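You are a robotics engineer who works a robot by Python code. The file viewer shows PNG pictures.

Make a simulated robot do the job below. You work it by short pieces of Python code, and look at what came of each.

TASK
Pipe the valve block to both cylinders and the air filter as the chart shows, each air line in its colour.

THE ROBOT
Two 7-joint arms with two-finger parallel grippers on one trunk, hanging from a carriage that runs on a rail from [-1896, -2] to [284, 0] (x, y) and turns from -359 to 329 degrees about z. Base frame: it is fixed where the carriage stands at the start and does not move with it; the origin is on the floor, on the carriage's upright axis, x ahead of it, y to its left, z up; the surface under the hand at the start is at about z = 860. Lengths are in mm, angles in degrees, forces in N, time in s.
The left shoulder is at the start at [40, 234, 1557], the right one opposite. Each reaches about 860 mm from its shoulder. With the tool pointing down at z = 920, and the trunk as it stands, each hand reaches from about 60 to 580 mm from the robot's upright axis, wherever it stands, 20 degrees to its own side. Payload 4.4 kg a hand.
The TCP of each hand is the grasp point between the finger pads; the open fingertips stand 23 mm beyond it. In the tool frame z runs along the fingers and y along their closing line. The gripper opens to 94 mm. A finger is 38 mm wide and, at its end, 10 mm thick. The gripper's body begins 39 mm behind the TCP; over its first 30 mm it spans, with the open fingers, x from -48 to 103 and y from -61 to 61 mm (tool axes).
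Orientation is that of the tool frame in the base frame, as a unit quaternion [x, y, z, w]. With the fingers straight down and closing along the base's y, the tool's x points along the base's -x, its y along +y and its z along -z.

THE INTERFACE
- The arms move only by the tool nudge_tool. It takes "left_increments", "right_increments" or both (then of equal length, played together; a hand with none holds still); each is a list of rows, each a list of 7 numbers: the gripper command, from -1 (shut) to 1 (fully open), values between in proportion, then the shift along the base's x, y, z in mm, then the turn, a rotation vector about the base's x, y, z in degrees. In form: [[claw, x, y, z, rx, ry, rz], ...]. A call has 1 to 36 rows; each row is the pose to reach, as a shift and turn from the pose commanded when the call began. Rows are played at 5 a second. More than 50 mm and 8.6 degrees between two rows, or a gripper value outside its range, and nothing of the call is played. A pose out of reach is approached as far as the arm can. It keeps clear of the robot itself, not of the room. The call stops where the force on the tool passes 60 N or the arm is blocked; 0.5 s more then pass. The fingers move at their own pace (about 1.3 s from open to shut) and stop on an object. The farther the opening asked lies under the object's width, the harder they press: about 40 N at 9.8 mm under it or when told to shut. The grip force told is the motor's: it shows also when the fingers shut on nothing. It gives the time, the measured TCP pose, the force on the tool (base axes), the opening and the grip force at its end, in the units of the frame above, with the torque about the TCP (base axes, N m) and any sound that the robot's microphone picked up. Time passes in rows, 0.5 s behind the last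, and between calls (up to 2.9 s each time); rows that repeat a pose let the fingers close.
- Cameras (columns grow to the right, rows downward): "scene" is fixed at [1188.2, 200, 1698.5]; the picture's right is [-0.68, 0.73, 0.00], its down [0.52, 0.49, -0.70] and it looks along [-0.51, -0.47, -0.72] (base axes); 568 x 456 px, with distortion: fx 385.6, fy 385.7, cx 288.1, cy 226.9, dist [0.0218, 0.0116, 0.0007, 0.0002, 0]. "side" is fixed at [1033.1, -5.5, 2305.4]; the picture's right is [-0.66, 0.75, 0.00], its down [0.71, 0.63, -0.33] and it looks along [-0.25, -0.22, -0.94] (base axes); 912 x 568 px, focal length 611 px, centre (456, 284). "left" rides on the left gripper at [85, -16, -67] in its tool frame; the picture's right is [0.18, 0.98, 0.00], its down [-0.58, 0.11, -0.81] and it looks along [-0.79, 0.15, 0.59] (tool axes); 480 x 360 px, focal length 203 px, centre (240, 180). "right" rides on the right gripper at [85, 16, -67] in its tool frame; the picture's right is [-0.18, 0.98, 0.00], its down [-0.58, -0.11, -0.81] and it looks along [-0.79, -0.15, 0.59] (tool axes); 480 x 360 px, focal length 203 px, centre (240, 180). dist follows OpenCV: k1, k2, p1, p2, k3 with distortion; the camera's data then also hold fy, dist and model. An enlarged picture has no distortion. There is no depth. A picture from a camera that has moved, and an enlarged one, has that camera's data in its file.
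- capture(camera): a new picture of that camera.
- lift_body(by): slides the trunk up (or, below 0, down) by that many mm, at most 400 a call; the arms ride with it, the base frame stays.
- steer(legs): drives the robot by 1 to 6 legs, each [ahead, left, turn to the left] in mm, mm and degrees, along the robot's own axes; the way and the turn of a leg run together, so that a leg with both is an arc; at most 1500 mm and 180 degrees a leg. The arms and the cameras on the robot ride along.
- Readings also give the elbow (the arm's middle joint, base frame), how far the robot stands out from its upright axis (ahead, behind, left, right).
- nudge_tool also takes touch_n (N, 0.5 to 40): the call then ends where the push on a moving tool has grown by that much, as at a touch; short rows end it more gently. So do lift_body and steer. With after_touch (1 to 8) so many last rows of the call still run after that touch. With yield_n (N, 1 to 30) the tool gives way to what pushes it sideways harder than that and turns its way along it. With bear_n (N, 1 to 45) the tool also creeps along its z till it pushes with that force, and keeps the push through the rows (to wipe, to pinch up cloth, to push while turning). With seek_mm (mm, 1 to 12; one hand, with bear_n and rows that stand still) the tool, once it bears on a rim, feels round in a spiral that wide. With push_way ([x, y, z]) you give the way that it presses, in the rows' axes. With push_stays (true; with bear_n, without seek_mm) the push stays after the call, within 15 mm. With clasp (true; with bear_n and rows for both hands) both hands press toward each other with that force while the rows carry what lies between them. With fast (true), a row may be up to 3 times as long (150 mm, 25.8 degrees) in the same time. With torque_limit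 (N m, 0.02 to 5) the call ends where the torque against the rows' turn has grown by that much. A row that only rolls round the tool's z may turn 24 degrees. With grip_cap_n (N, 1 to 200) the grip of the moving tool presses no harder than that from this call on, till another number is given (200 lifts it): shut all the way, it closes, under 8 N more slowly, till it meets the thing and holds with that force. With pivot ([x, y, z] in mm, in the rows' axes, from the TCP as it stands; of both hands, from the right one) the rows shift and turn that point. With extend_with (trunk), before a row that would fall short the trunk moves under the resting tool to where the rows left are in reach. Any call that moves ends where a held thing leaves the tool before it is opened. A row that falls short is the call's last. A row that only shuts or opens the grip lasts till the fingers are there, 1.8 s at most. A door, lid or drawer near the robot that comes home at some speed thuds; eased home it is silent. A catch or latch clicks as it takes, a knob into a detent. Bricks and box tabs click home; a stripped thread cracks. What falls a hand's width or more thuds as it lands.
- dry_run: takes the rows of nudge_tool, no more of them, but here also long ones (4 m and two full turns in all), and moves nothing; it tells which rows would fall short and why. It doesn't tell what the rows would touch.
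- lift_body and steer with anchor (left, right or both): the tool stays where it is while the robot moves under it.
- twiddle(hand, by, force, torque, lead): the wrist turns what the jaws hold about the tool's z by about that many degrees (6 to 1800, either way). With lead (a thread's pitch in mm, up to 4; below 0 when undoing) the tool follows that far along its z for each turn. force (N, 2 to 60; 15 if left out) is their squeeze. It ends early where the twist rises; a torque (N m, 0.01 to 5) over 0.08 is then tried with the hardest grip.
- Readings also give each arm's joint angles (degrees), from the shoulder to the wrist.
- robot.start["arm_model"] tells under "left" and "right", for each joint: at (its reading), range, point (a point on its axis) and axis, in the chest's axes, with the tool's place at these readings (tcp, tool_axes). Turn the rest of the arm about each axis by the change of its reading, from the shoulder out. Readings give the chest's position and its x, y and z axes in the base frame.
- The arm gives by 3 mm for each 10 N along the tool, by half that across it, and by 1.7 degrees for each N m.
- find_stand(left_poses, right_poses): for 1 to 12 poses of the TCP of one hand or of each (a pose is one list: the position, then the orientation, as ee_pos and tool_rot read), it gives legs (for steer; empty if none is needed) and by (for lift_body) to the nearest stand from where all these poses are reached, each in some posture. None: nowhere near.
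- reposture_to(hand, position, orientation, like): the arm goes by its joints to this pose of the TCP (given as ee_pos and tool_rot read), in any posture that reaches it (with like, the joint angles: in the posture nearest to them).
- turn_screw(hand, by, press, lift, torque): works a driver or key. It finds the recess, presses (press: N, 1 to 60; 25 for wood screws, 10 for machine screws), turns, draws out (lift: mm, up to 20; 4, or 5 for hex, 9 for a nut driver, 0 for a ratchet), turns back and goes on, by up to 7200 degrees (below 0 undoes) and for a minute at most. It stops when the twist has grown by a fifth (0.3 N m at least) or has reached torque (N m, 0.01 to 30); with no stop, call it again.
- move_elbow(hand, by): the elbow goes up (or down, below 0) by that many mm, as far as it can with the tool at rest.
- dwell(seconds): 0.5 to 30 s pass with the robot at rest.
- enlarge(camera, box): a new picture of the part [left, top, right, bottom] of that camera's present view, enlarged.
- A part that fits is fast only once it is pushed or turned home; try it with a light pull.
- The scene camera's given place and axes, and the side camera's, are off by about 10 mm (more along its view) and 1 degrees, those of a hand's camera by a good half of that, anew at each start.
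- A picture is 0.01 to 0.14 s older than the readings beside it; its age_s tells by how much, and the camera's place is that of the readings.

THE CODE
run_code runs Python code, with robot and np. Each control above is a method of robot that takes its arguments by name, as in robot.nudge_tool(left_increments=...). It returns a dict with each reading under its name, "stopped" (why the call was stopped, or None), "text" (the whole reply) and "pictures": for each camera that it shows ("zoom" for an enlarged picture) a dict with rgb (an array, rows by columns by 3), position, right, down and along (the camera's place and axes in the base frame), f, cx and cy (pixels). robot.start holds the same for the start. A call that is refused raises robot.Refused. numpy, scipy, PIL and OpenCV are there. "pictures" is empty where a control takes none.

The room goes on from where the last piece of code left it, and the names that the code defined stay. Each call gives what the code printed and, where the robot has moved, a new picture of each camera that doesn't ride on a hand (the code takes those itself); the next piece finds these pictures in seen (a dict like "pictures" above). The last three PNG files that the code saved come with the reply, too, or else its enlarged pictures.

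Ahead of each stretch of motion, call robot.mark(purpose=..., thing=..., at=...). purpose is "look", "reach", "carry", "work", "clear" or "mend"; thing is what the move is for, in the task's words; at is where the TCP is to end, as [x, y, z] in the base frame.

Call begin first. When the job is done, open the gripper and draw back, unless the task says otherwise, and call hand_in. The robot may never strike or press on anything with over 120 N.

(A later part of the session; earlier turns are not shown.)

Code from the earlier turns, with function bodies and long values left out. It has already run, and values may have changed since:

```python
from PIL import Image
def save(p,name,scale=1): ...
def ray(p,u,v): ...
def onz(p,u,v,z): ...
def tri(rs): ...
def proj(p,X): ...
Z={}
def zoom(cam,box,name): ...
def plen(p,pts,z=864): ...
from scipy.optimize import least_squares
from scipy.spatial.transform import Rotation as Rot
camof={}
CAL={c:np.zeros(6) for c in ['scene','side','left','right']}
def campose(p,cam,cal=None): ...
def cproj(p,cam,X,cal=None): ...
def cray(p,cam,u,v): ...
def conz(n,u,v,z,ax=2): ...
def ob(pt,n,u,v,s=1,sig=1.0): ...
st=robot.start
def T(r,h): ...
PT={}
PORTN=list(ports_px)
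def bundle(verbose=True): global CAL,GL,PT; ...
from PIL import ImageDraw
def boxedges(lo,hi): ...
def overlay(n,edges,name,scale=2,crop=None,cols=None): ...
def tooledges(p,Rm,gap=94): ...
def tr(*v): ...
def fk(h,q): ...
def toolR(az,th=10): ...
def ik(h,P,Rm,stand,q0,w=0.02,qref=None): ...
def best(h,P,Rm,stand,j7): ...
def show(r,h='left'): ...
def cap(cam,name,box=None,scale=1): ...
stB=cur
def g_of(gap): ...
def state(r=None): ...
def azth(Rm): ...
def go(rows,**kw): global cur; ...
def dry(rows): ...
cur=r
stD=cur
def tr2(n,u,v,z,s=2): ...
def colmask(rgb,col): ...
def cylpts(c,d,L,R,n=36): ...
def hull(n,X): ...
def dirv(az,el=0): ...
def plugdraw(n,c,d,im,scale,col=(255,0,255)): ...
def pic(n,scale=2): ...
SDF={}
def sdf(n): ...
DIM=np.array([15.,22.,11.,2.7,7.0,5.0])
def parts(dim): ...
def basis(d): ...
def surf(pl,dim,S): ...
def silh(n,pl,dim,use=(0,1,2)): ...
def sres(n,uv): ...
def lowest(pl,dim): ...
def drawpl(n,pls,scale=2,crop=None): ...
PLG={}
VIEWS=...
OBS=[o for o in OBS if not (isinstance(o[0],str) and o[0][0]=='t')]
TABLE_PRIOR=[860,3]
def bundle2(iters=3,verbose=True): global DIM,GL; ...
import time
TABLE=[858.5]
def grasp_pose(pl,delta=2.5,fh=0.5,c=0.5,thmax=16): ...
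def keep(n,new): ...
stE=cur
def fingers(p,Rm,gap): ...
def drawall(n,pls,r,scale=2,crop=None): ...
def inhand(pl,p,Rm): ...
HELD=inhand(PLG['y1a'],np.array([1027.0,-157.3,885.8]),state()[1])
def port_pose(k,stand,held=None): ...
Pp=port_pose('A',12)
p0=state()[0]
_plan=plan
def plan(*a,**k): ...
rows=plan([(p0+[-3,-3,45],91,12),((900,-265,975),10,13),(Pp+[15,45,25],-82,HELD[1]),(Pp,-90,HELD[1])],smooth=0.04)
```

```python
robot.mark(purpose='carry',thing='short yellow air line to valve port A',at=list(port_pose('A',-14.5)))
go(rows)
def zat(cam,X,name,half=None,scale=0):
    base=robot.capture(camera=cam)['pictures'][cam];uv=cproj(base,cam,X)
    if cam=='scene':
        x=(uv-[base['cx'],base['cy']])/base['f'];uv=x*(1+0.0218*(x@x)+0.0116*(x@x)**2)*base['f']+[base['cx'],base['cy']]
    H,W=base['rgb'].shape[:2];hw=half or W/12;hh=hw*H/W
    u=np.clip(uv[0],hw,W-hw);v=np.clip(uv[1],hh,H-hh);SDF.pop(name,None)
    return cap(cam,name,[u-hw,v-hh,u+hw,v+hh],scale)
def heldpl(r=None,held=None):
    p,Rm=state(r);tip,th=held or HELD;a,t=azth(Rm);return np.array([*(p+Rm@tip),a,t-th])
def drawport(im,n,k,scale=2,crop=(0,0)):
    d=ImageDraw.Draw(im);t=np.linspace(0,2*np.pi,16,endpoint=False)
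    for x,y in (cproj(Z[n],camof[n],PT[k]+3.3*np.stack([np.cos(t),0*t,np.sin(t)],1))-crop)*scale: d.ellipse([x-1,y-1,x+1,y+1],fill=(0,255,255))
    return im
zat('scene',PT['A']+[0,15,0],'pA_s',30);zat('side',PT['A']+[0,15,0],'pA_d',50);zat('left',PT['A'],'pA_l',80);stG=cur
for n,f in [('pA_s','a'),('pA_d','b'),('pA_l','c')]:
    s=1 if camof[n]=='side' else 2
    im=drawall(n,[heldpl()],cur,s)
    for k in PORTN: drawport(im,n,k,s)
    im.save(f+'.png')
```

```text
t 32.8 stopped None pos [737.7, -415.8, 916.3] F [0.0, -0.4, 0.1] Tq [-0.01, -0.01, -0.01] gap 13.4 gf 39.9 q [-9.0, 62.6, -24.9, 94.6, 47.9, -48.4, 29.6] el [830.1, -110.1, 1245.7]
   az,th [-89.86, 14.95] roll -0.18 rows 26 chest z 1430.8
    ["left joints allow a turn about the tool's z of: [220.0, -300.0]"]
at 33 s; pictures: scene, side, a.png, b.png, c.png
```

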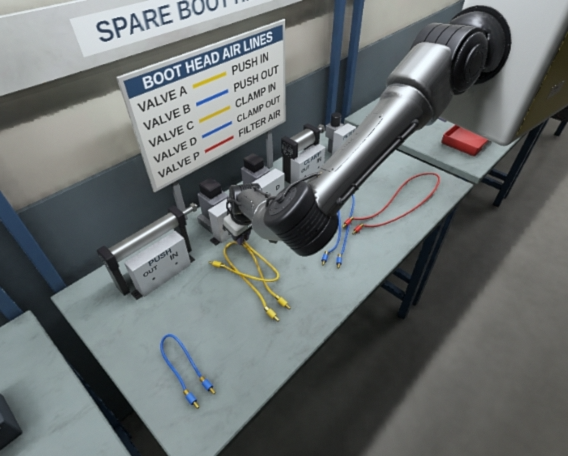

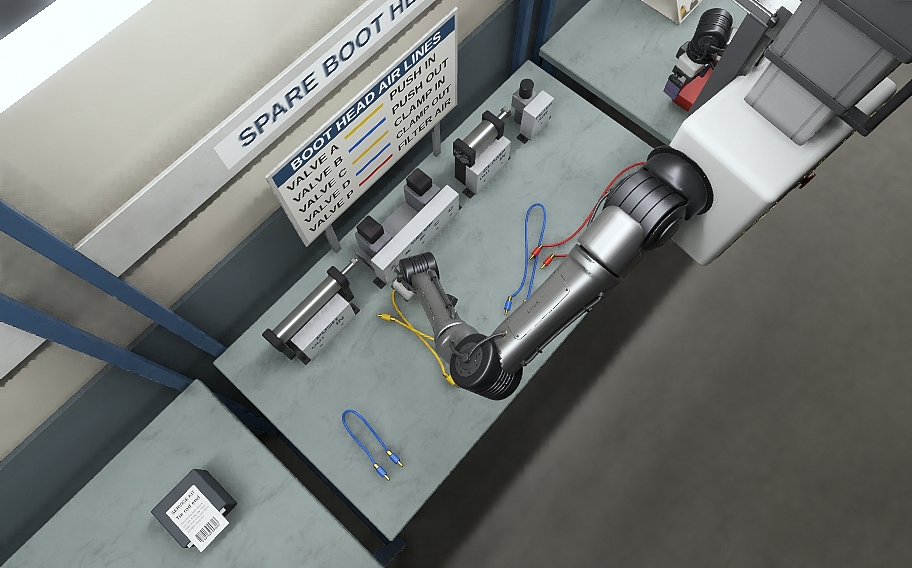

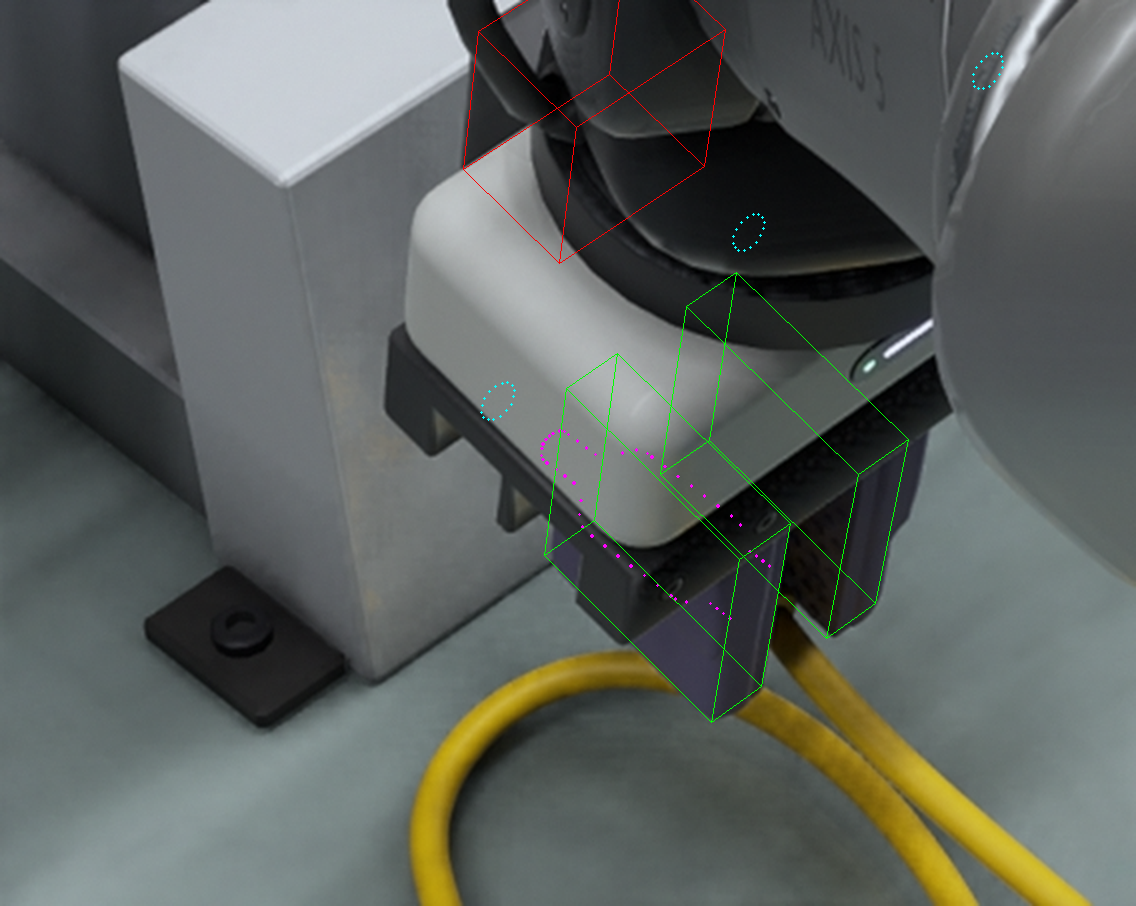

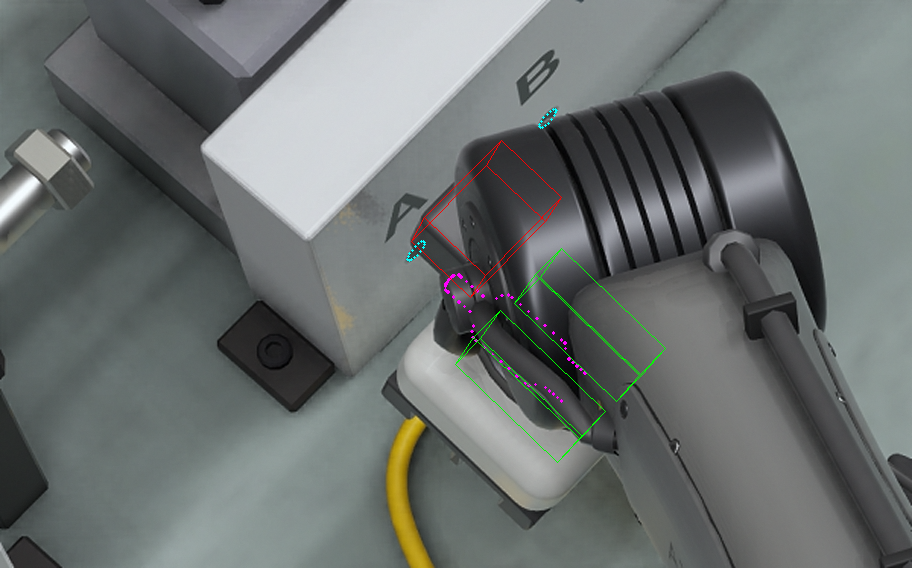

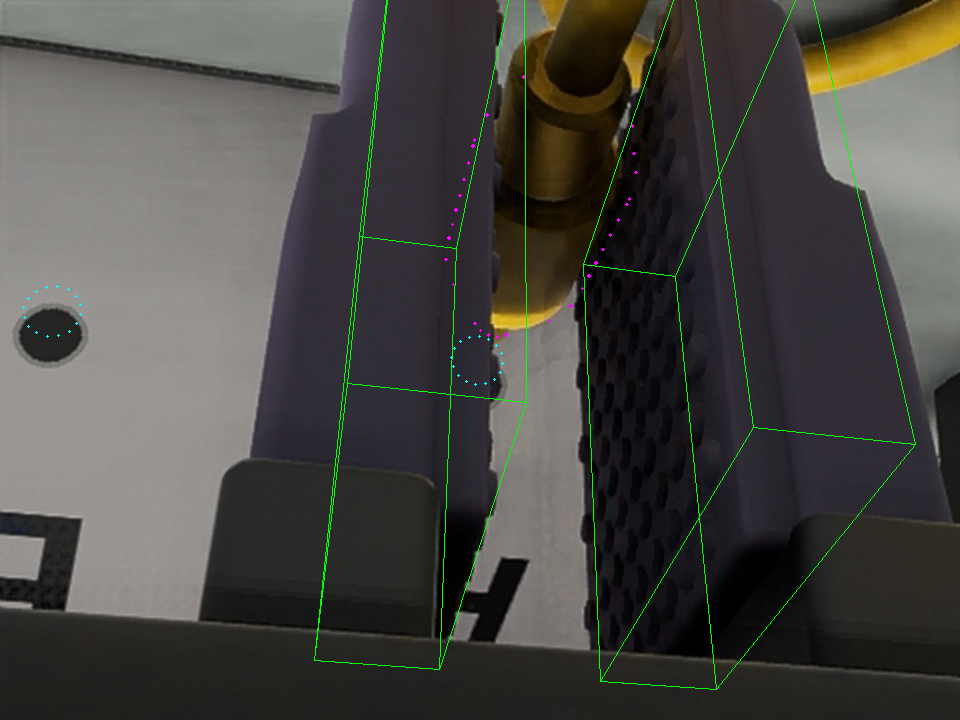

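```python
cap('left','q1',None,2);cap('left','q2',[40,90,220,225],2);cap('left','q3',[260,90,480,255],2)
```

```text
at 33 s; pictures: q1.png, q2.png, q3.png
```

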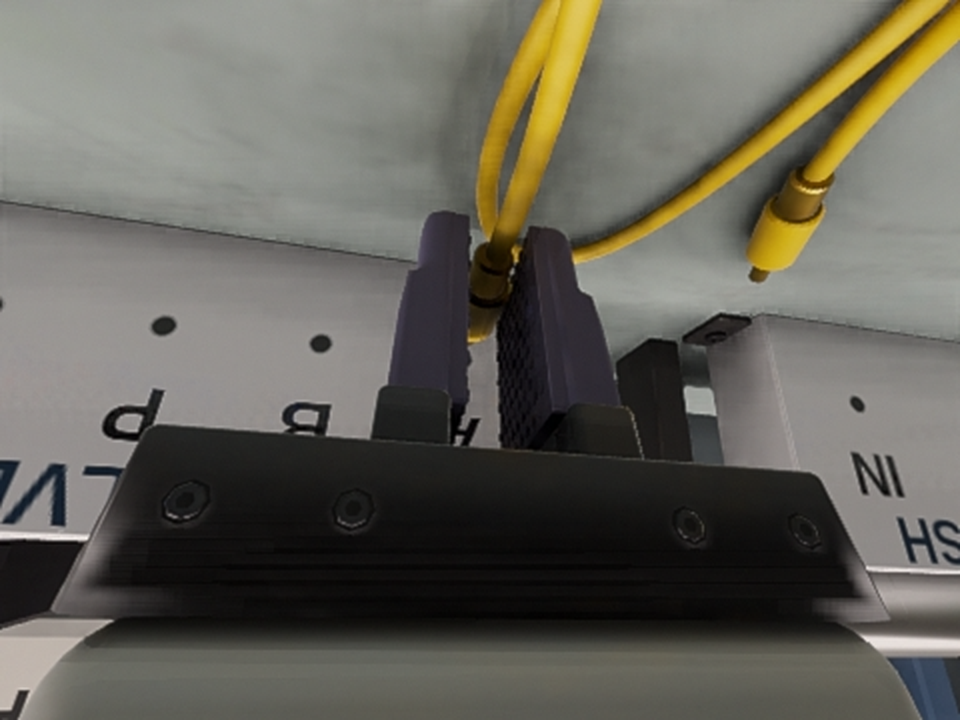

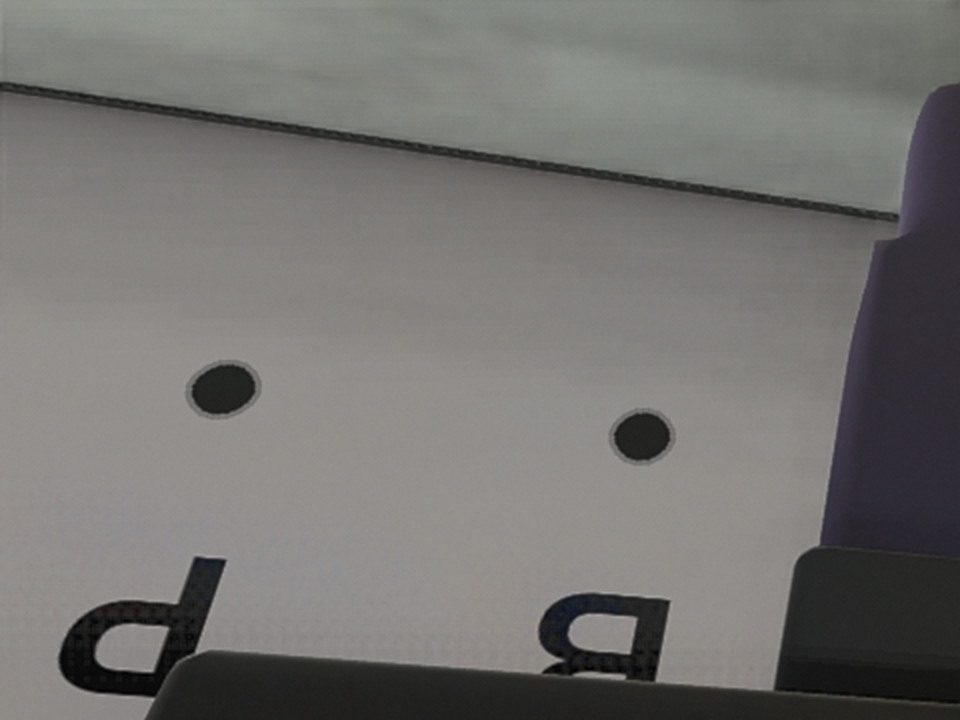

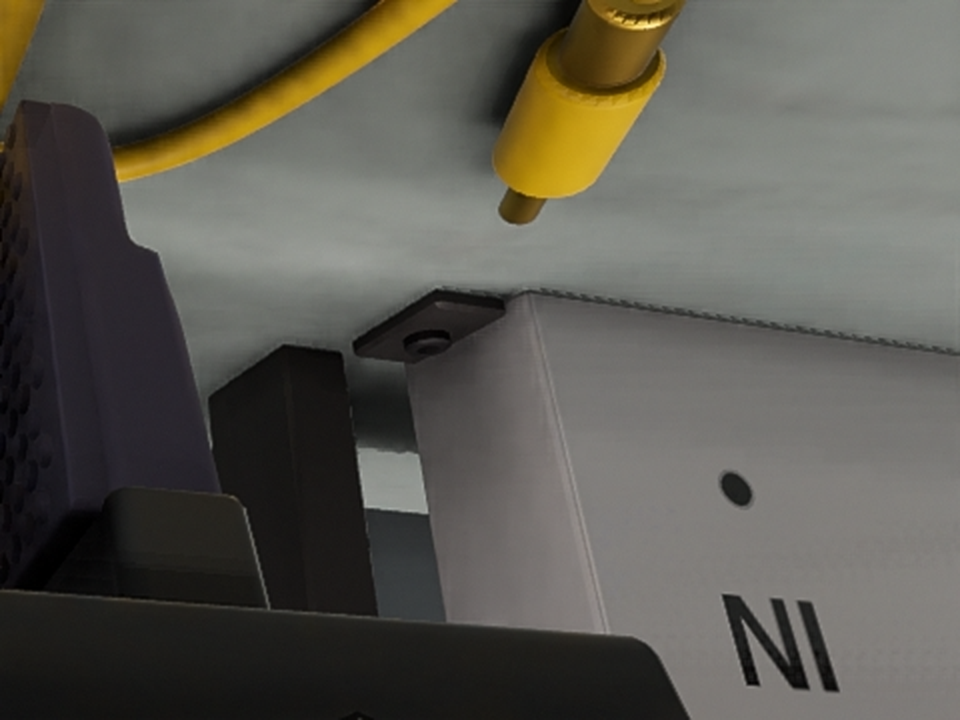

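```python
from scipy.sparse import lil_matrix
STAND={'l1':'L0','l2':'L0','l3':'L0','l4':'L0','r1':'R0','r2':'R0','m3':'LB','m4':'RB','n1':'LC','n3':'LD','n4':'LD','o1':'LE','o3':'LF','pA_l':'LG','q1':'LG','q2':'LG','q3':'LG'}
TOOLS={'left':('L0',*T(st,'left'),93.9),'right':('R0',*T(st,'right'),93.9),'leftB':('LB',*T(stB,'left'),93.9),'leftD':('LD',*T(stD,'left'),26.3),'leftE':('LE',*T(stE,'left'),26.3),'leftG':('LG',*T(stG,'left'),15.0)}
def blob(n,u,v,rad=14):
    g=Z[n]['rgb'].astype(float).mean(2);u0,v0=int(round(u)),int(round(v));W=g[v0-rad:v0+rad+1,u0-rad:u0+rad+1]
    lo,hi=np.percentile(W,1),np.median(np.r_[W[0],W[-1],W[:,0],W[:,-1]]);w=np.clip(((hi*0.75+lo*0.25)-W)/(hi-lo)*2,0,1);yy,xx=np.mgrid[v0-rad:v0+rad+1,u0-rad:u0+rad+1]
    return (w*xx).sum()/w.sum()+0.25,(w*yy).sum()/w.sum()+0.25
for k,n,u,v,rad in [('P','q2',111.5,194,24),('B','q2',321,218,22),('PI','q3',368,244.5,14)]:
    c=blob(n,u,v,rad);print(k,c);ob(k,n,*c,1,0.5)
ob(('leftE',-1,-1),'o2',550,721,2,3);ob(('leftE',-1,1),'o2',688,587,2,3)
ob(('leftG',1,1),'pA_s',712,720,2,3) ;ob(('leftG',1,-1),'pA_s',830,638,2,3)
# outer corners were picked in pA_s for one finger: keep only the inner one
OBS=[o for o in OBS if not (o[0]==('leftG',1,1))]
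ob('valve tl','pA_s',287,186,2,2);ob('valve bl','pA_s',376,683,2,3);ob('valve tl','pA_d',308,239,1,2);ob('push br','q3',527,291,2,3)
LINES=[('q2',5/2,85/2,'b'),('q2',895/2,215/2,'b'),('q3',950/2,351/2,'b'),('q3',560/2,294/2,'b'),('q1',20/2,537/2,'t'),('q1',900/2,571/2,'t')]
VIEWS+=[('y1a','o1'),('y1a','o2'),('y1b','o2')]
VIEWS=[v for v in VIEWS if v not in [('ra','r2'),('b1a','m3'),('y1a','o2')]]
NUI={};PAD=np.array([18.5,0.6,22.5]);TOP=[966.]
def bundle3(iters=2,verbose=True):
    global DIM,GL,PAD
    names=sorted({o[0] for o in OBS if isinstance(o[0],str)});pn=sorted({k for k,n in VIEWS});sn=sorted(set(STAND.values())|{t[0] for t in TOOLS.values()})
    for it in range(iters):
        V={('cal',c):CAL[c] for c in CAL};V['g']=np.r_[GL[:3],TOP[0]];V['dim']=DIM;V['pad']=PAD
        V.update({('pt',k):PT[k] for k in names});V.update({('pl',k):PLG[k] for k in pn});V.update({('nui',s):NUI.get(s,np.zeros(6)) for s in sn})
        B=[]
        def camdeps(n): return [('cal',camof[n])]+([('nui',STAND[n])] if n in STAND else [])
        def cp(v,n):
            o,Rc=campose(Z[n],camof[n],{camof[n]:v[('cal',camof[n])]})
            if n in STAND:
                w=v[('nui',STAND[n])];Rn=Rot.from_rotvec(np.radians(w[3:])).as_matrix();o=o+w[:3];Rc=Rn@Rc
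            return o,Rc
        def pr(v,n,X):
            o,Rc=cp(v,n);q=(X-o)@Rc;p=Z[n];return np.stack([q[...,0]/q[...,2]*p['f']+p['cx'],q[...,1]/q[...,2]*p['f']+p['cy']],-1)
        for k,n,u,w,s in OBS:
            if isinstance(k,str): B.append((f'{k} {n}',camdeps(n)+[('pt',k)],lambda v,k=k,n=n,u=u,w=w,s=s:(pr(v,n,v[('pt',k)])-[u+.25,w+.25])/s))
            else:
                S_,p,Rm,gap=TOOLS[k[0]]
                B.append((f'{k} {n}',list(set(camdeps(n)+[('nui',S_)]))+['pad'],lambda v,k=k,n=n,u=u,w=w,s=s,S_=S_,p=p,Rm=Rm,gap=gap:(pr(v,n,p+v[('nui',S_)][:3]+Rm@np.array([v['pad'][0]*k[1],(gap/2+v['pad'][1])*k[2],v['pad'][2]]))-[u+.25,w+.25])/s))
        for n,u,w,kind in LINES:
            def f(v,n=n,u=u,w=w,kind=kind):
                o,Rc=cp(v,n);p=Z[n];d=Rc@np.array([(u-p['cx'])/p['f'],(w-p['cy'])/p['f'],1]);X=o+d*(v['g'][2]-o[1])/d[1];return np.array([(X[2]-v['g'][0 if kind=='b' else 3])/0.6])
            B.append((f'line {n} {kind}',camdeps(n)+['g'],f))
        for k,n in VIEWS:
            S=silh(n,PLG[k],DIM);sc=Z[n]['f']/np.linalg.norm(PLG[k][:3]-Z[n]['position'])
            B.append((f'sil {k} {n}',camdeps(n)+[('pl',k),'dim'],lambda v,k=k,n=n,S=S,sc=sc:sres(n,pr(v,n,surf(v[('pl',k)],v['dim'],S)))/max(2.5,sc*1.2)))
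        for c in CAL:
            sp,sr=(10,1) if c in('scene','side') else (5,0.6);B.append(('prior',[('cal',c)],lambda v,c=c,w=np.array([sp,sp,sp*1.8,sr,sr,sr]):v[('cal',c)]/w))
        for s in sn: B.append(('nui '+s,[('nui',s)],lambda v,s=s:v[('nui',s)]/[.8,.8,.8,.1,.1,.1]))
        B.append(('table',['g'],lambda v:np.array([(v['g'][0]-TABLE_PRIOR[0])/TABLE_PRIOR[1]])));B.append(('dim',['dim'],lambda v:(v['dim']-[14.5,22,10.5,2.7,7.5,5])/0.4));B.append(('pad',['pad'],lambda v:(v['pad']-[18.7,0.6,22.7])/0.4))
        for k in names:
            if k in PORTN: B.append(('plane '+k,['g',('pt',k)],lambda v,k=k:np.array([v[('pt',k)][2]-v['g'][1],v[('pt',k)][1]-v['g'][2]])/0.2))
            elif k[-3:] in(' bl',' br'): B.append(('plane '+k,['g',('pt',k)],lambda v,k=k:np.array([v[('pt',k)][2]-v['g'][0],v[('pt',k)][1]-v['g'][2]+0.5])/1.5))
            elif k[-3:] in(' tl',' tr'): B.append(('plane '+k,['g',('pt',k)],lambda v,k=k:np.array([v[('pt',k)][2]-v['g'][3],v[('pt',k)][1]-v['g'][2]+0.5])/1.0))
        for k in pn: B.append(('rest '+k,['g','dim',('pl',k)],lambda v,k=k:np.array([(lowest(v[('pl',k)],v['dim'])-v['g'][0])/(0.3 if k!='ra' else 10),v[('pl',k)][4]/12])))
        B+=EXTRA3
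        keys=list(V);off=dict(zip(keys,np.cumsum([0]+[len(V[k]) for k in keys])));x0=np.concatenate([V[k] for k in keys]).astype(float)
        un=lambda x:{k:x[off[k]:off[k]+len(V[k])] for k in keys}
        def fun(x): v=un(x);return np.concatenate([np.ravel(b[2](v)) for b in B])
        def jac(x):
            x=x.copy();v=un(x);J=[]
            for _,deps,f in B:
                r0=np.ravel(f(v));Jb=np.zeros((len(r0),len(x)))
                for k in deps:
                    for i in range(off[k],off[k]+len(V[k])):
                        x[i]+=0.01;Jb[:,i]=(np.ravel(f(v))-r0)/0.01;x[i]-=0.01
                J.append(Jb)
            return np.vstack(J)
        s=least_squares(fun,x0,jac,loss='soft_l1',max_nfev=12,x_scale='jac');v=un(s.x)
        for k in keys:
            if isinstance(k,tuple): {'cal':CAL,'pt':PT,'pl':PLG,'nui':NUI}[k[0]][k[1]]=v[k].copy()
        GL=v['g'][:3].copy();TOP[0]=v['g'][3];DIM=v['dim'].copy();PAD=v['pad'].copy()
    if verbose:
        for nm,_,f in B:
            e=np.ravel(f(v))
            if np.sqrt(np.mean(e**2))>1.3: print('  res',nm,np.round(e[:3],1))
        print('cost',round(s.cost,1),'table,portz,facey,top',v['g'],'dim',np.round(DIM,2).tolist(),'pad',PAD)
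        for c in CAL: print(c,np.round(CAL[c],2).tolist())
        print({k:np.round(NUI[k][:3],1).tolist() for k in sn});print({k:round(float(PT[k][0]),1) for k in PORTN})
        for k in pn: print(k,PLG[k])
EXTRA3=[];TABLE_PRIOR[:]=[859.0,1.0]
t0=time.time();bundle3();print(time.time()-t0)
```

```text
P (np.float64(111.54780673631805), np.float64(194.51288047372992))
B (np.float64(320.85949403295325), np.float64(218.14943246503884))
PI (np.float64(367.9000382054361), np.float64(244.42214277917262))
  res valve bl s2 [-1.8  0.6]
  res ('leftD', 1, -1) n3 [0.  2.8]
  res ('leftD', 1, 1) n3 [-0.3  2.1]
cost 85.9 table,portz,facey,top [ 859.   900.1 -470.3  967.4] dim [14.51, 21.7, 10.07, 2.76, 7.6, 4.95] pad [18.7  0.9 22.6]
scene [-8.13, -0.2, -6.9, 0.61, -0.05, -0.4]
side [-7.01, -4.26, -9.33, -0.1, 0.27, -0.24]
left [-2.07, 1.88, 9.33, -0.27, 0.3, 0.21]
right [0.46, 3.73, 7.83, 0.09, 0.48, -0.36]
{'L0': [0.1, 0.5, 0.8], 'LB': [-0.0, -0.2, -0.1], 'LC': [0.8, -0.2, 0.2], 'LD': [0.3, -0.1, -0.5], 'LE': [-0.8, -0.1, 0.8], 'LF': [0.0, -0.0, 0.0], 'LG': [0.1, 0.8, -1.5], 'R0': [-0.3, 0.2, 0.3], 'RB': [-0.3, -0.2, 0.0]}
{'PO': 989.0, 'PI': 918.8, 'A': 737.6, 'B': 685.7, 'P': 633.8, 'C': 581.7, 'D': 529.6, 'CO': 398.2, 'CI': 328.0, 'F': 162.5}
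b1a [1102.5 -143.5  866.4   87.5   -0.9]
b1b [1061.1 -141.1  867.5   88.7    1.4]
b2a [ 630.9 -198.   866.3   26.6   -1.2]
b2b [ 609.3 -159.2  866.7   34.8    0.1]
ra [ 477.8 -245.8  871.5    3.4    0.3]
rb [ 476.1 -209.9  864.7   -1.1   -7. ]
y1a [1026.4 -117.   865.8   91.3   -2.8]
y1b [ 983.9 -116.2  870.2   95.4    5.8]
y2a [ 840.5 -165.3  862.6   91.4  -14.5]
y2b [ 795.7 -169.3  861.8   95.   -17. ]
8.60467004776001
at 33 s; pictures: none, as the robot has not moved
```

```python
rows=[[-1,-0.1,-y,min(2.5,y*0.6),0,0,0] for y in (4,8,12,15,18,21,24,27,29)]
r=go(rows,touch_n=7)
print('tip',heldpl())
zat('left',PT['A'],'c',80,2)
```

```text
t 35.2 stopped stopped in row 9 (left hand): the force on the tool changed by as much as was asked; the commanded pose now lies on the row's line, as far along as the tool got pos [739.6, -439.9, 919.5] F [1.8, 1.0, 0.2] Tq [-0.02, -0.07, 0.09] gap 13.0 gf 39.9 q [-4.2, 60.6, -25.9, 91.4, 49.2, -51.0, 26.8] el [823.8, -125.1, 1234.8]
   az,th [-89.6, 14.62] roll -0.05 rows 9 chest z 1430.8
    ["left joints allow a turn about the tool's z of: [220.0, -290.0]", "stopped in row 9 (left hand): the force on the tool changed by as much as was asked; the commanded pose now lies on the row's line, as far along as the tool got"]
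tip [ 739.9 -481.8  901.1  -89.6   -0.4]
at 35 s; pictures: scene, side, c.png
```

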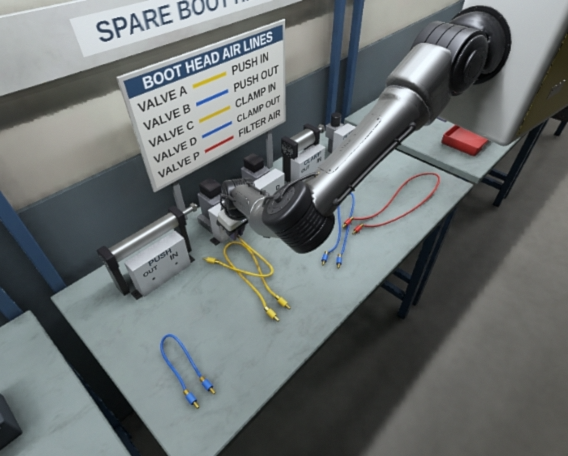

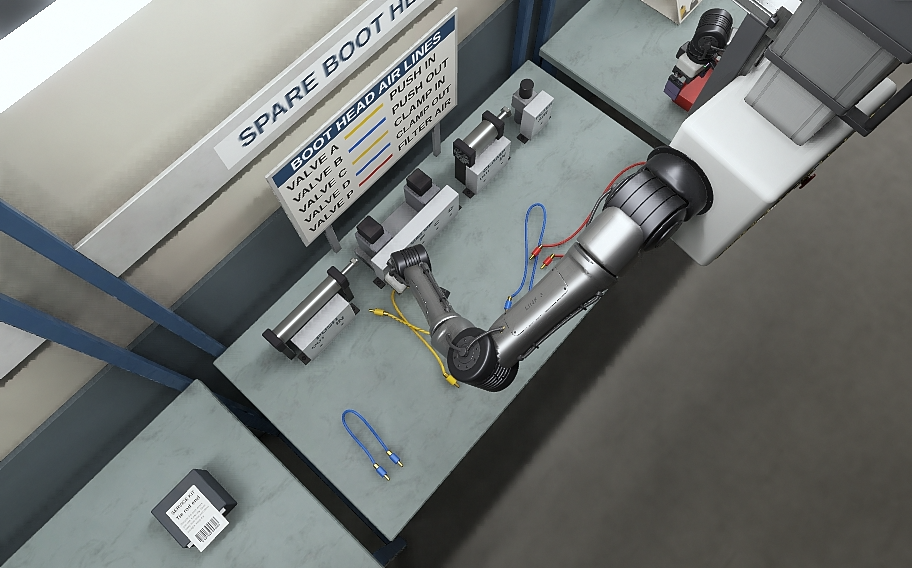

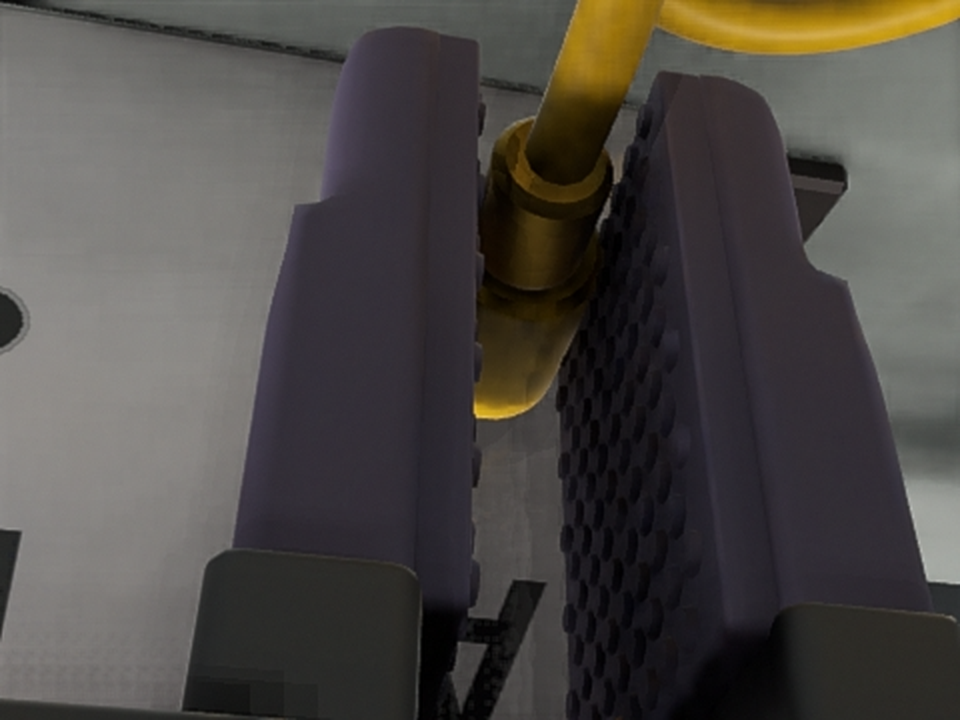

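```python
robot.mark(purpose='work',thing='short yellow air line, push home in valve port A',at=list(port_pose('A',-14.5)))
r=go([[-1,0,-y,0,0,0,0] for y in (2,4,5.5,6.5,6.5)])
print('tip',heldpl())
zat('left',PT['A'],'c',80,2)
```

```text
t 36.2 stopped None pos [738.9, -440.7, 920.4] F [1.9, 11.5, 2.7] Tq [0.11, -0.06, 0.07] gap 13.0 gf 39.7 q [-3.5, 60.4, -26.1, 91.1, 49.1, -51.4, 26.4] el [821.2, -129.4, 1232.0]
   az,th [-89.75, 14.54] roll 0.05 rows 5 chest z 1431.2
    ["left joints allow a turn about the tool's z of: [220.0, -290.0]"]
tip [ 739.1 -482.5  901.9  -89.7   -0.5]
at 36 s; pictures: scene, side, c.png
```

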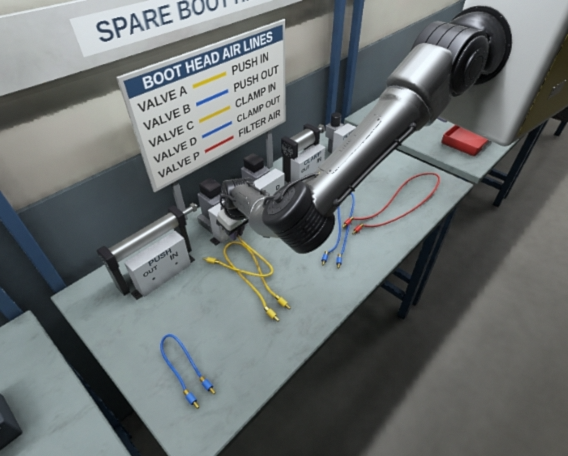

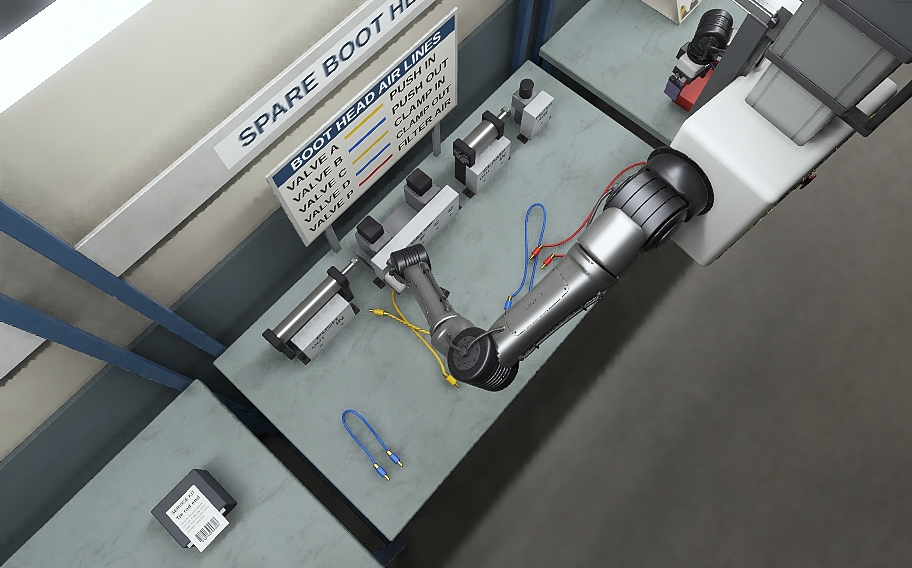

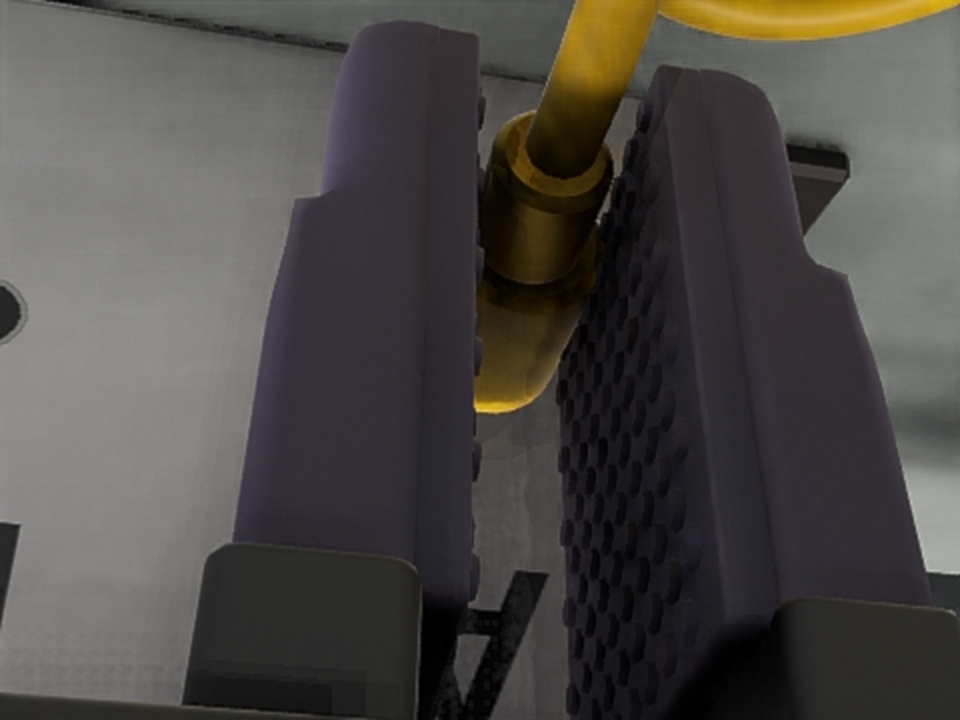

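```python
r=go([[-1,0,-y,0,0,0,0] for y in (2,4,6,7,7)])
print('tip',heldpl())
zat('left',PT['A'],'c',80,2)
```

```text
t 37.3 stopped None pos [739.4, -446.6, 919.8] F [0.6, 15.2, 6.4] Tq [0.09, -0.05, 0.04] gap 13.0 gf 40.2 q [-2.4, 60.0, -26.3, 90.2, 49.5, -51.9, 25.6] el [817.3, -129.0, 1230.2]
   az,th [-89.75, 14.38] roll 0.05 rows 5 chest z 1431.2
    ["left joints allow a turn about the tool's z of: [210.0, -290.0]", 'heard: snap']
tip [ 739.6 -488.4  901.2  -89.7   -0.7]
at 37 s; pictures: scene, side, c.png
```

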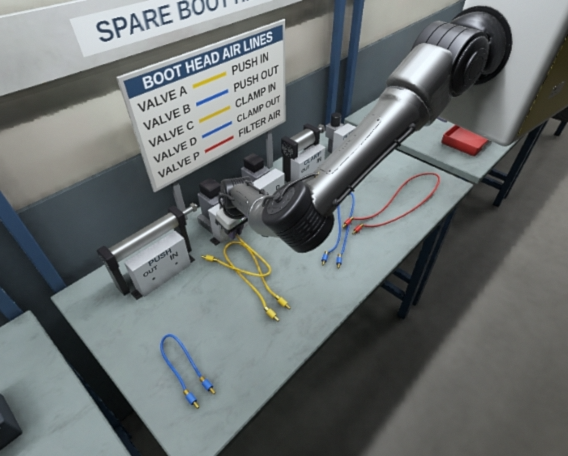

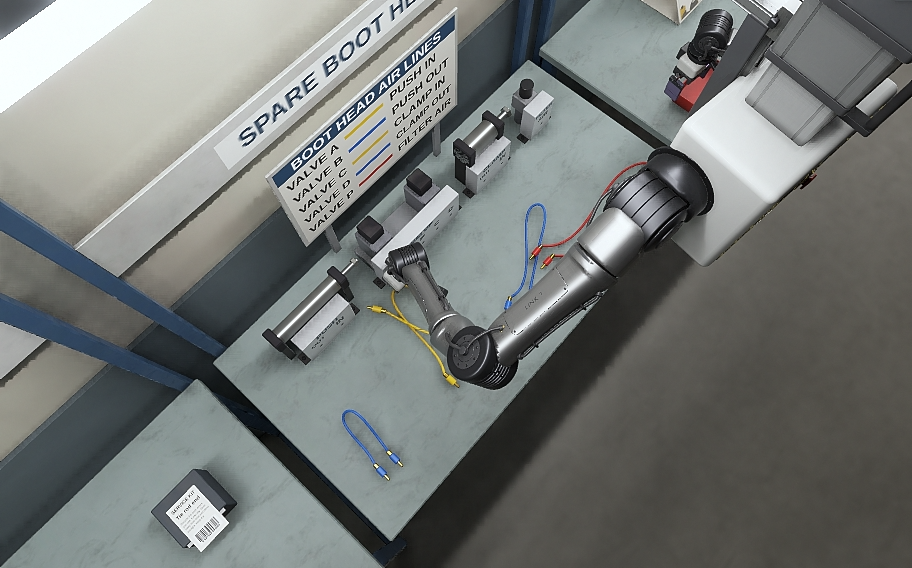

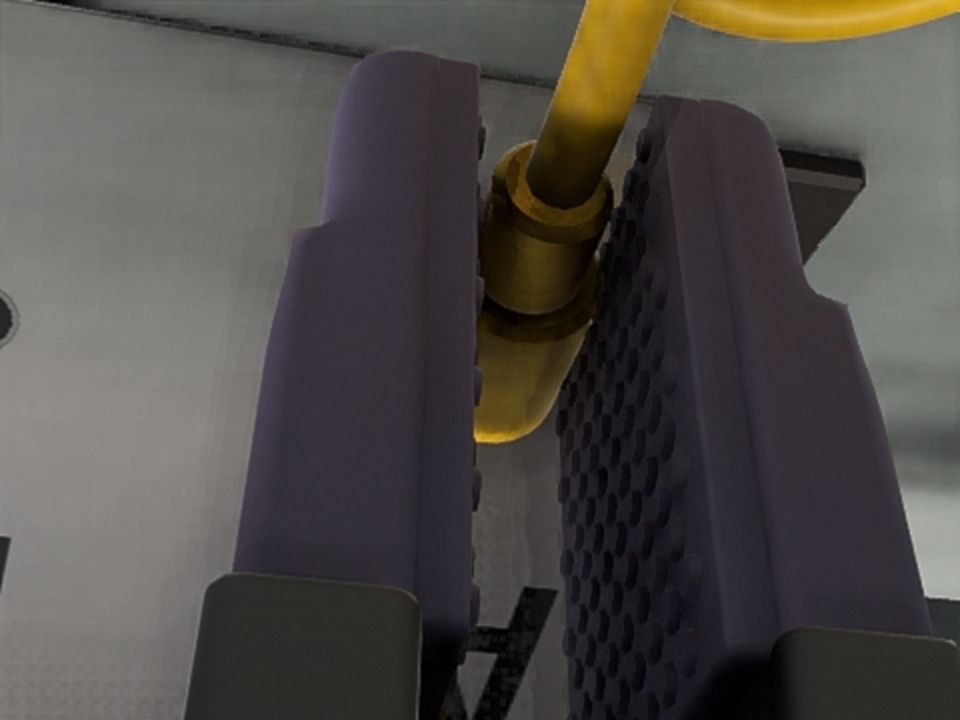

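```python
r=go([[-1,0,y,z,0,0,0] for y,z in ((4,0.5),(8,1),(10.5,1),(11,1),(11,1))])
print('tip',heldpl())
```

```text
t 38.4 stopped None pos [739.3, -446.4, 919.7] F [4.0, -8.4, -8.8] Tq [0.19, -0.05, 0.1] gap 13.0 gf 40.2 q [-3.5, 60.2, -26.0, 90.8, 48.9, -51.2, 26.4] el [823.2, -125.4, 1230.9]
   az,th [-89.66, 14.95] roll 0.12 rows 5 chest z 1430.1
    ["left joints allow a turn about the tool's z of: [220.0, -290.0]"]
tip [ 739.6 -488.4  901.5  -89.7   -0.1]
at 38 s; pictures: scene, side
```

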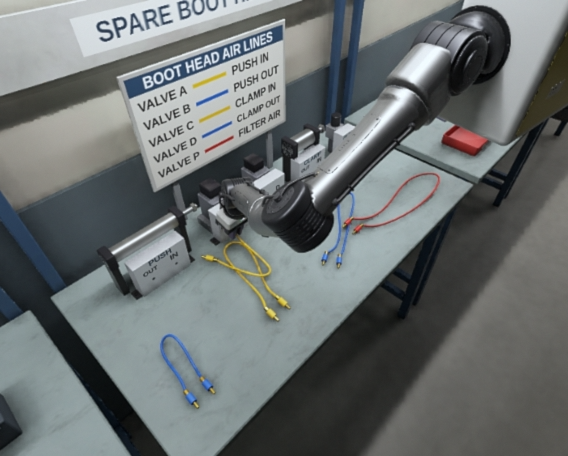

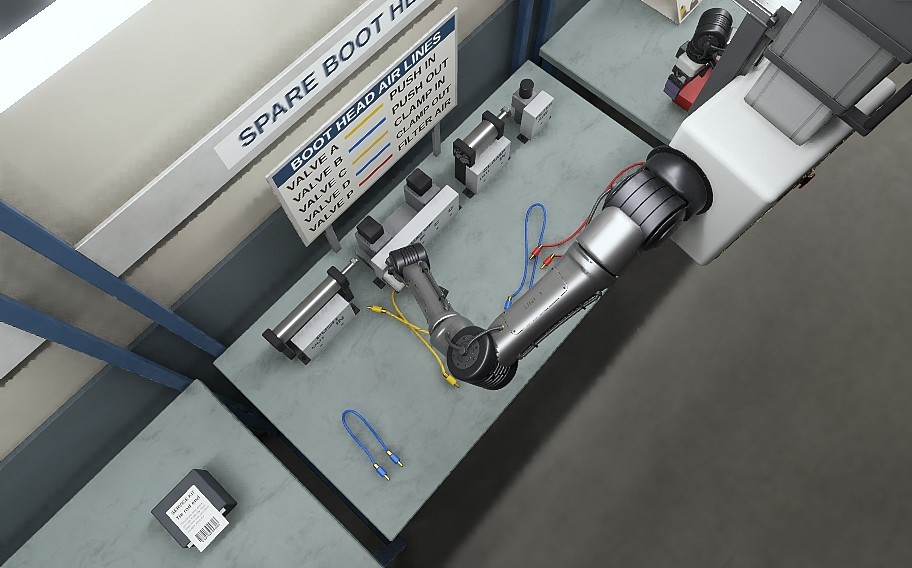

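```python
X=conz('S',376,310,866);print(X)
zat('scene',X,'a',40,2);zat('side',X,'b',60,1);zat('left',X,'c',80,2)
```

```text
[ 835.1 -445.3  866. ]
at 38 s; pictures: a.png, b.png, c.png
```

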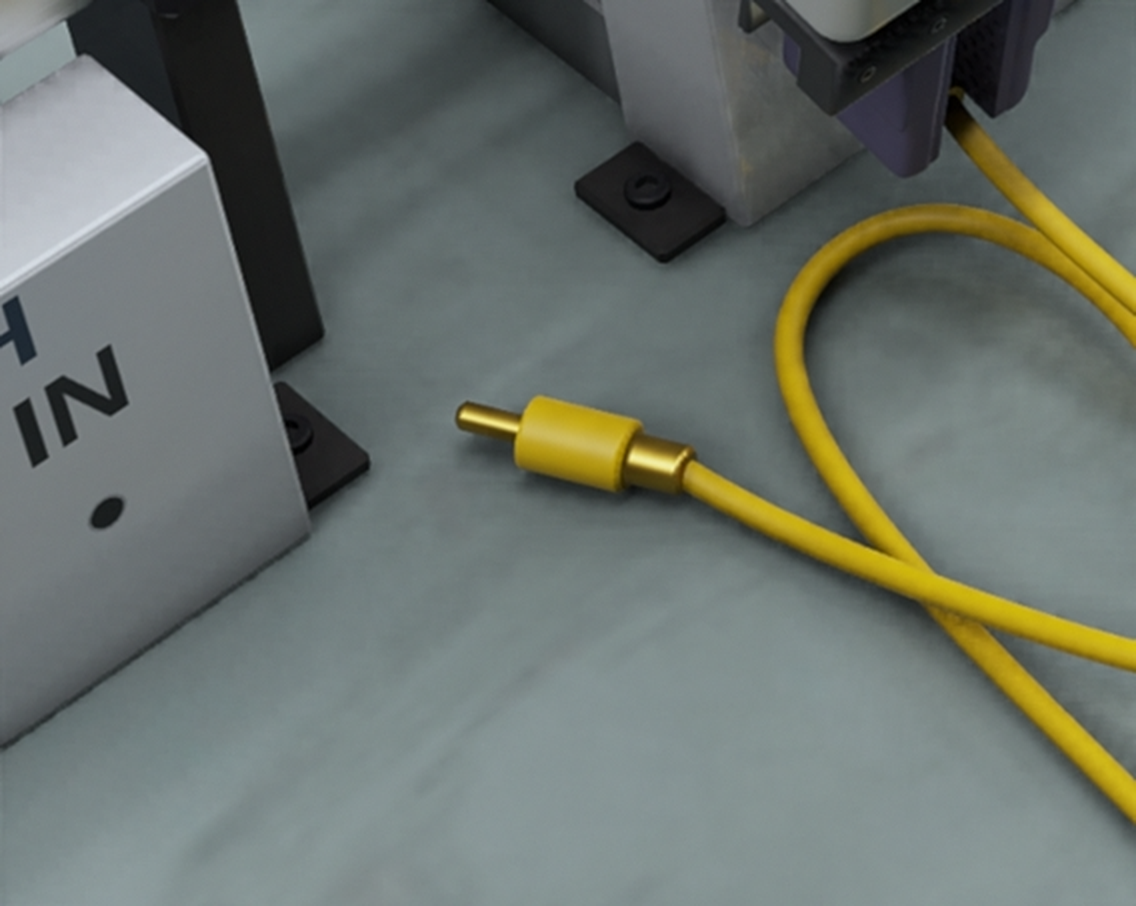

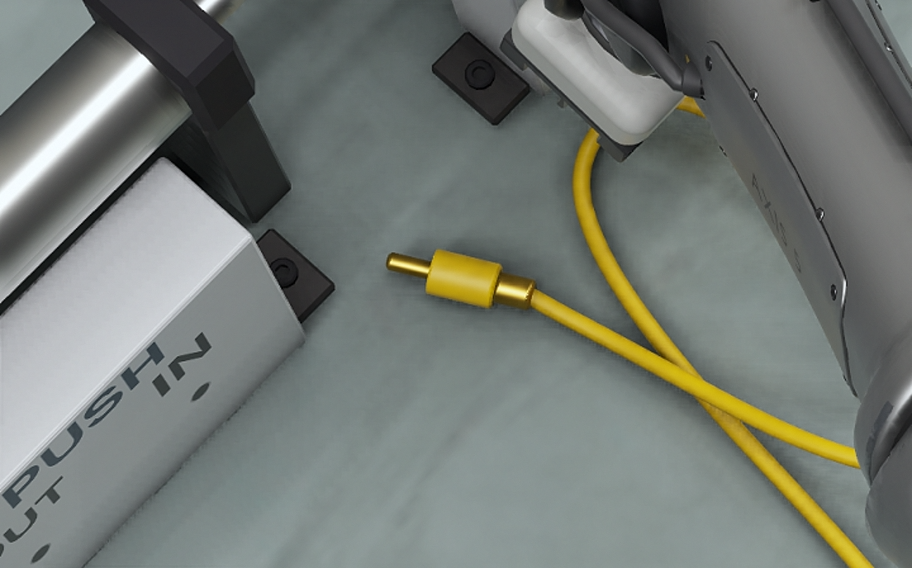

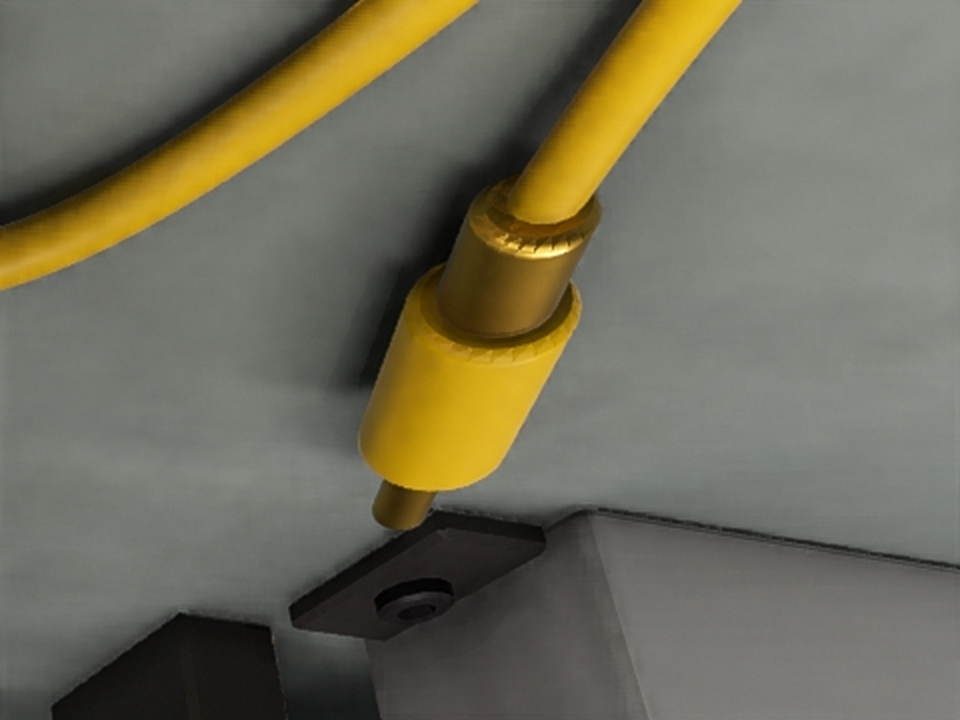

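```python
def fitplug(views,init,rest=True,iters=3,show=None,sn=1.0):
    pl=np.array(init,float)
    for n in views: SDF.pop(n,None)
    for it in range(iters):
        SS=[silh(n,pl,DIM) for n in views]
        def f(x):
            out=[]
            for i,(n,S) in enumerate(zip(views,SS)):
                w=x[5:8] if camof[n]=='left' else 0
                sc=Z[n]['f']/np.linalg.norm(x[:3]-Z[n]['position']);out.append(sres(n,cproj(Z[n],camof[n],surf(x[:5],DIM,S)+w))/max(2.0,sc*0.8))
            out.append(x[5:8]/sn);out.append([x[4]/15,(lowest(x[:5],DIM)-GL[0])/(0.5 if rest else 50)]);return np.concatenate(out)
        s=least_squares(f,np.r_[pl,0,0,0],loss='cauchy' if it else 'soft_l1',diff_step=None,x_scale=1.0);pl=s.x[:5]
    print('plug',pl,'hand offs',s.x[5:],'low',round(lowest(pl,DIM)-GL[0],1),'rms',round(np.sqrt(np.mean(s.fun**2)),2))
    if show:
        ims=[]
        for n in views:
            q=pl.copy()
            if camof[n]=='left': q[:3]+=s.x[5:]
            uv=cproj(Z[n],camof[n],q[:3]-24*dirv(q[3],q[4]));h=36*Z[n]['f']/np.linalg.norm(q[:3]-Z[n]['position'])
            ims.append(drawpl(n,[q],3,[int(uv[0]-h),int(uv[1]-h),int(uv[0]+h),int(uv[1]+h)]).resize((480,480),Image.LANCZOS))
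        Image.fromarray(np.hstack([np.array(i) for i in ims])).save(show)
    return pl
def guess(n,tip,rear,s=1,z=866.6):
    A=conz(n,tip[0]/s,tip[1]/s,z);B=conz(n,rear[0]/s,rear[1]/s,z);d=A-B;return np.array([*A,np.degrees(np.arctan2(d[1],d[0])),0])
pl=fitplug(['a','b','c'],guess('b',(388,261),(534,296)),show='f.png')
TABLE[0]=859.0
OBST={'push':((879,-510,859),(1028,-470.3,967.4)),'valve':((499,-510,859),(767,-470.3,967.4)),'clamp':((298,-510,859),(428,-470.3,967.4)),'filter':((124,-510,859),(201,-470.3,967.4)),'pushcyl':((865,-560,859),(1060,-500,1018)),'rod':((795,-545,975),(870,-515,1005)),'clampcyl':((280,-570,859),(435,-497,1030)),'sol':((510,-590,859),(760,-515,1000))}
GB={'box':((-47,-15,-80),(-26,15,-44)),'rail':((-25,-47,-60),(25,47,-39)),'white':((-29,-47,-90),(29,47,-60)),'wrist':((-48,-55,-215),(48,55,-90)),'cam':((66,-36,-90),(104,4,-48)),'fing':((-19,-27,-39),(19,27,23))}
def clear(p,Rm):
    out={}
    for g,(lo,hi) in GB.items():
        G=np.stack(np.meshgrid(*[np.linspace(a,b,max(2,int((b-a)/2))) for a,b in zip(lo,hi)]),-1).reshape(-1,3);G=G[np.any((G==lo)|(G==hi),1)]@Rm.T+p
        for o,(l,h) in OBST.items():
            e=np.maximum(np.array(l)-G,G-np.array(h));d=np.where((e<0).all(1),e.max(1),np.linalg.norm(np.maximum(e,0),axis=1)).min()
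            if d<20: out[(g,o)]=round(float(d),1)
    return out
print('now',clear(*state()))
P,az,th=grasp_pose(pl);print(P,az,th,clear(P,toolR(az,th)))
```

```text
plug [ 844.5 -466.7  868.   -61.2    3.9] hand offs [-0.1 -0.8  2.6] low -1.0 rms 0.34
now {('box', 'valve'): 4.0, ('rail', 'valve'): 9.5, ('fing', 'valve'): -0.6}
[ 825.  -431.4  885.9] -61.17342401813751 11.912663967444438 {('wrist', 'valve'): 18.6}
at 38 s; pictures: f.png
```

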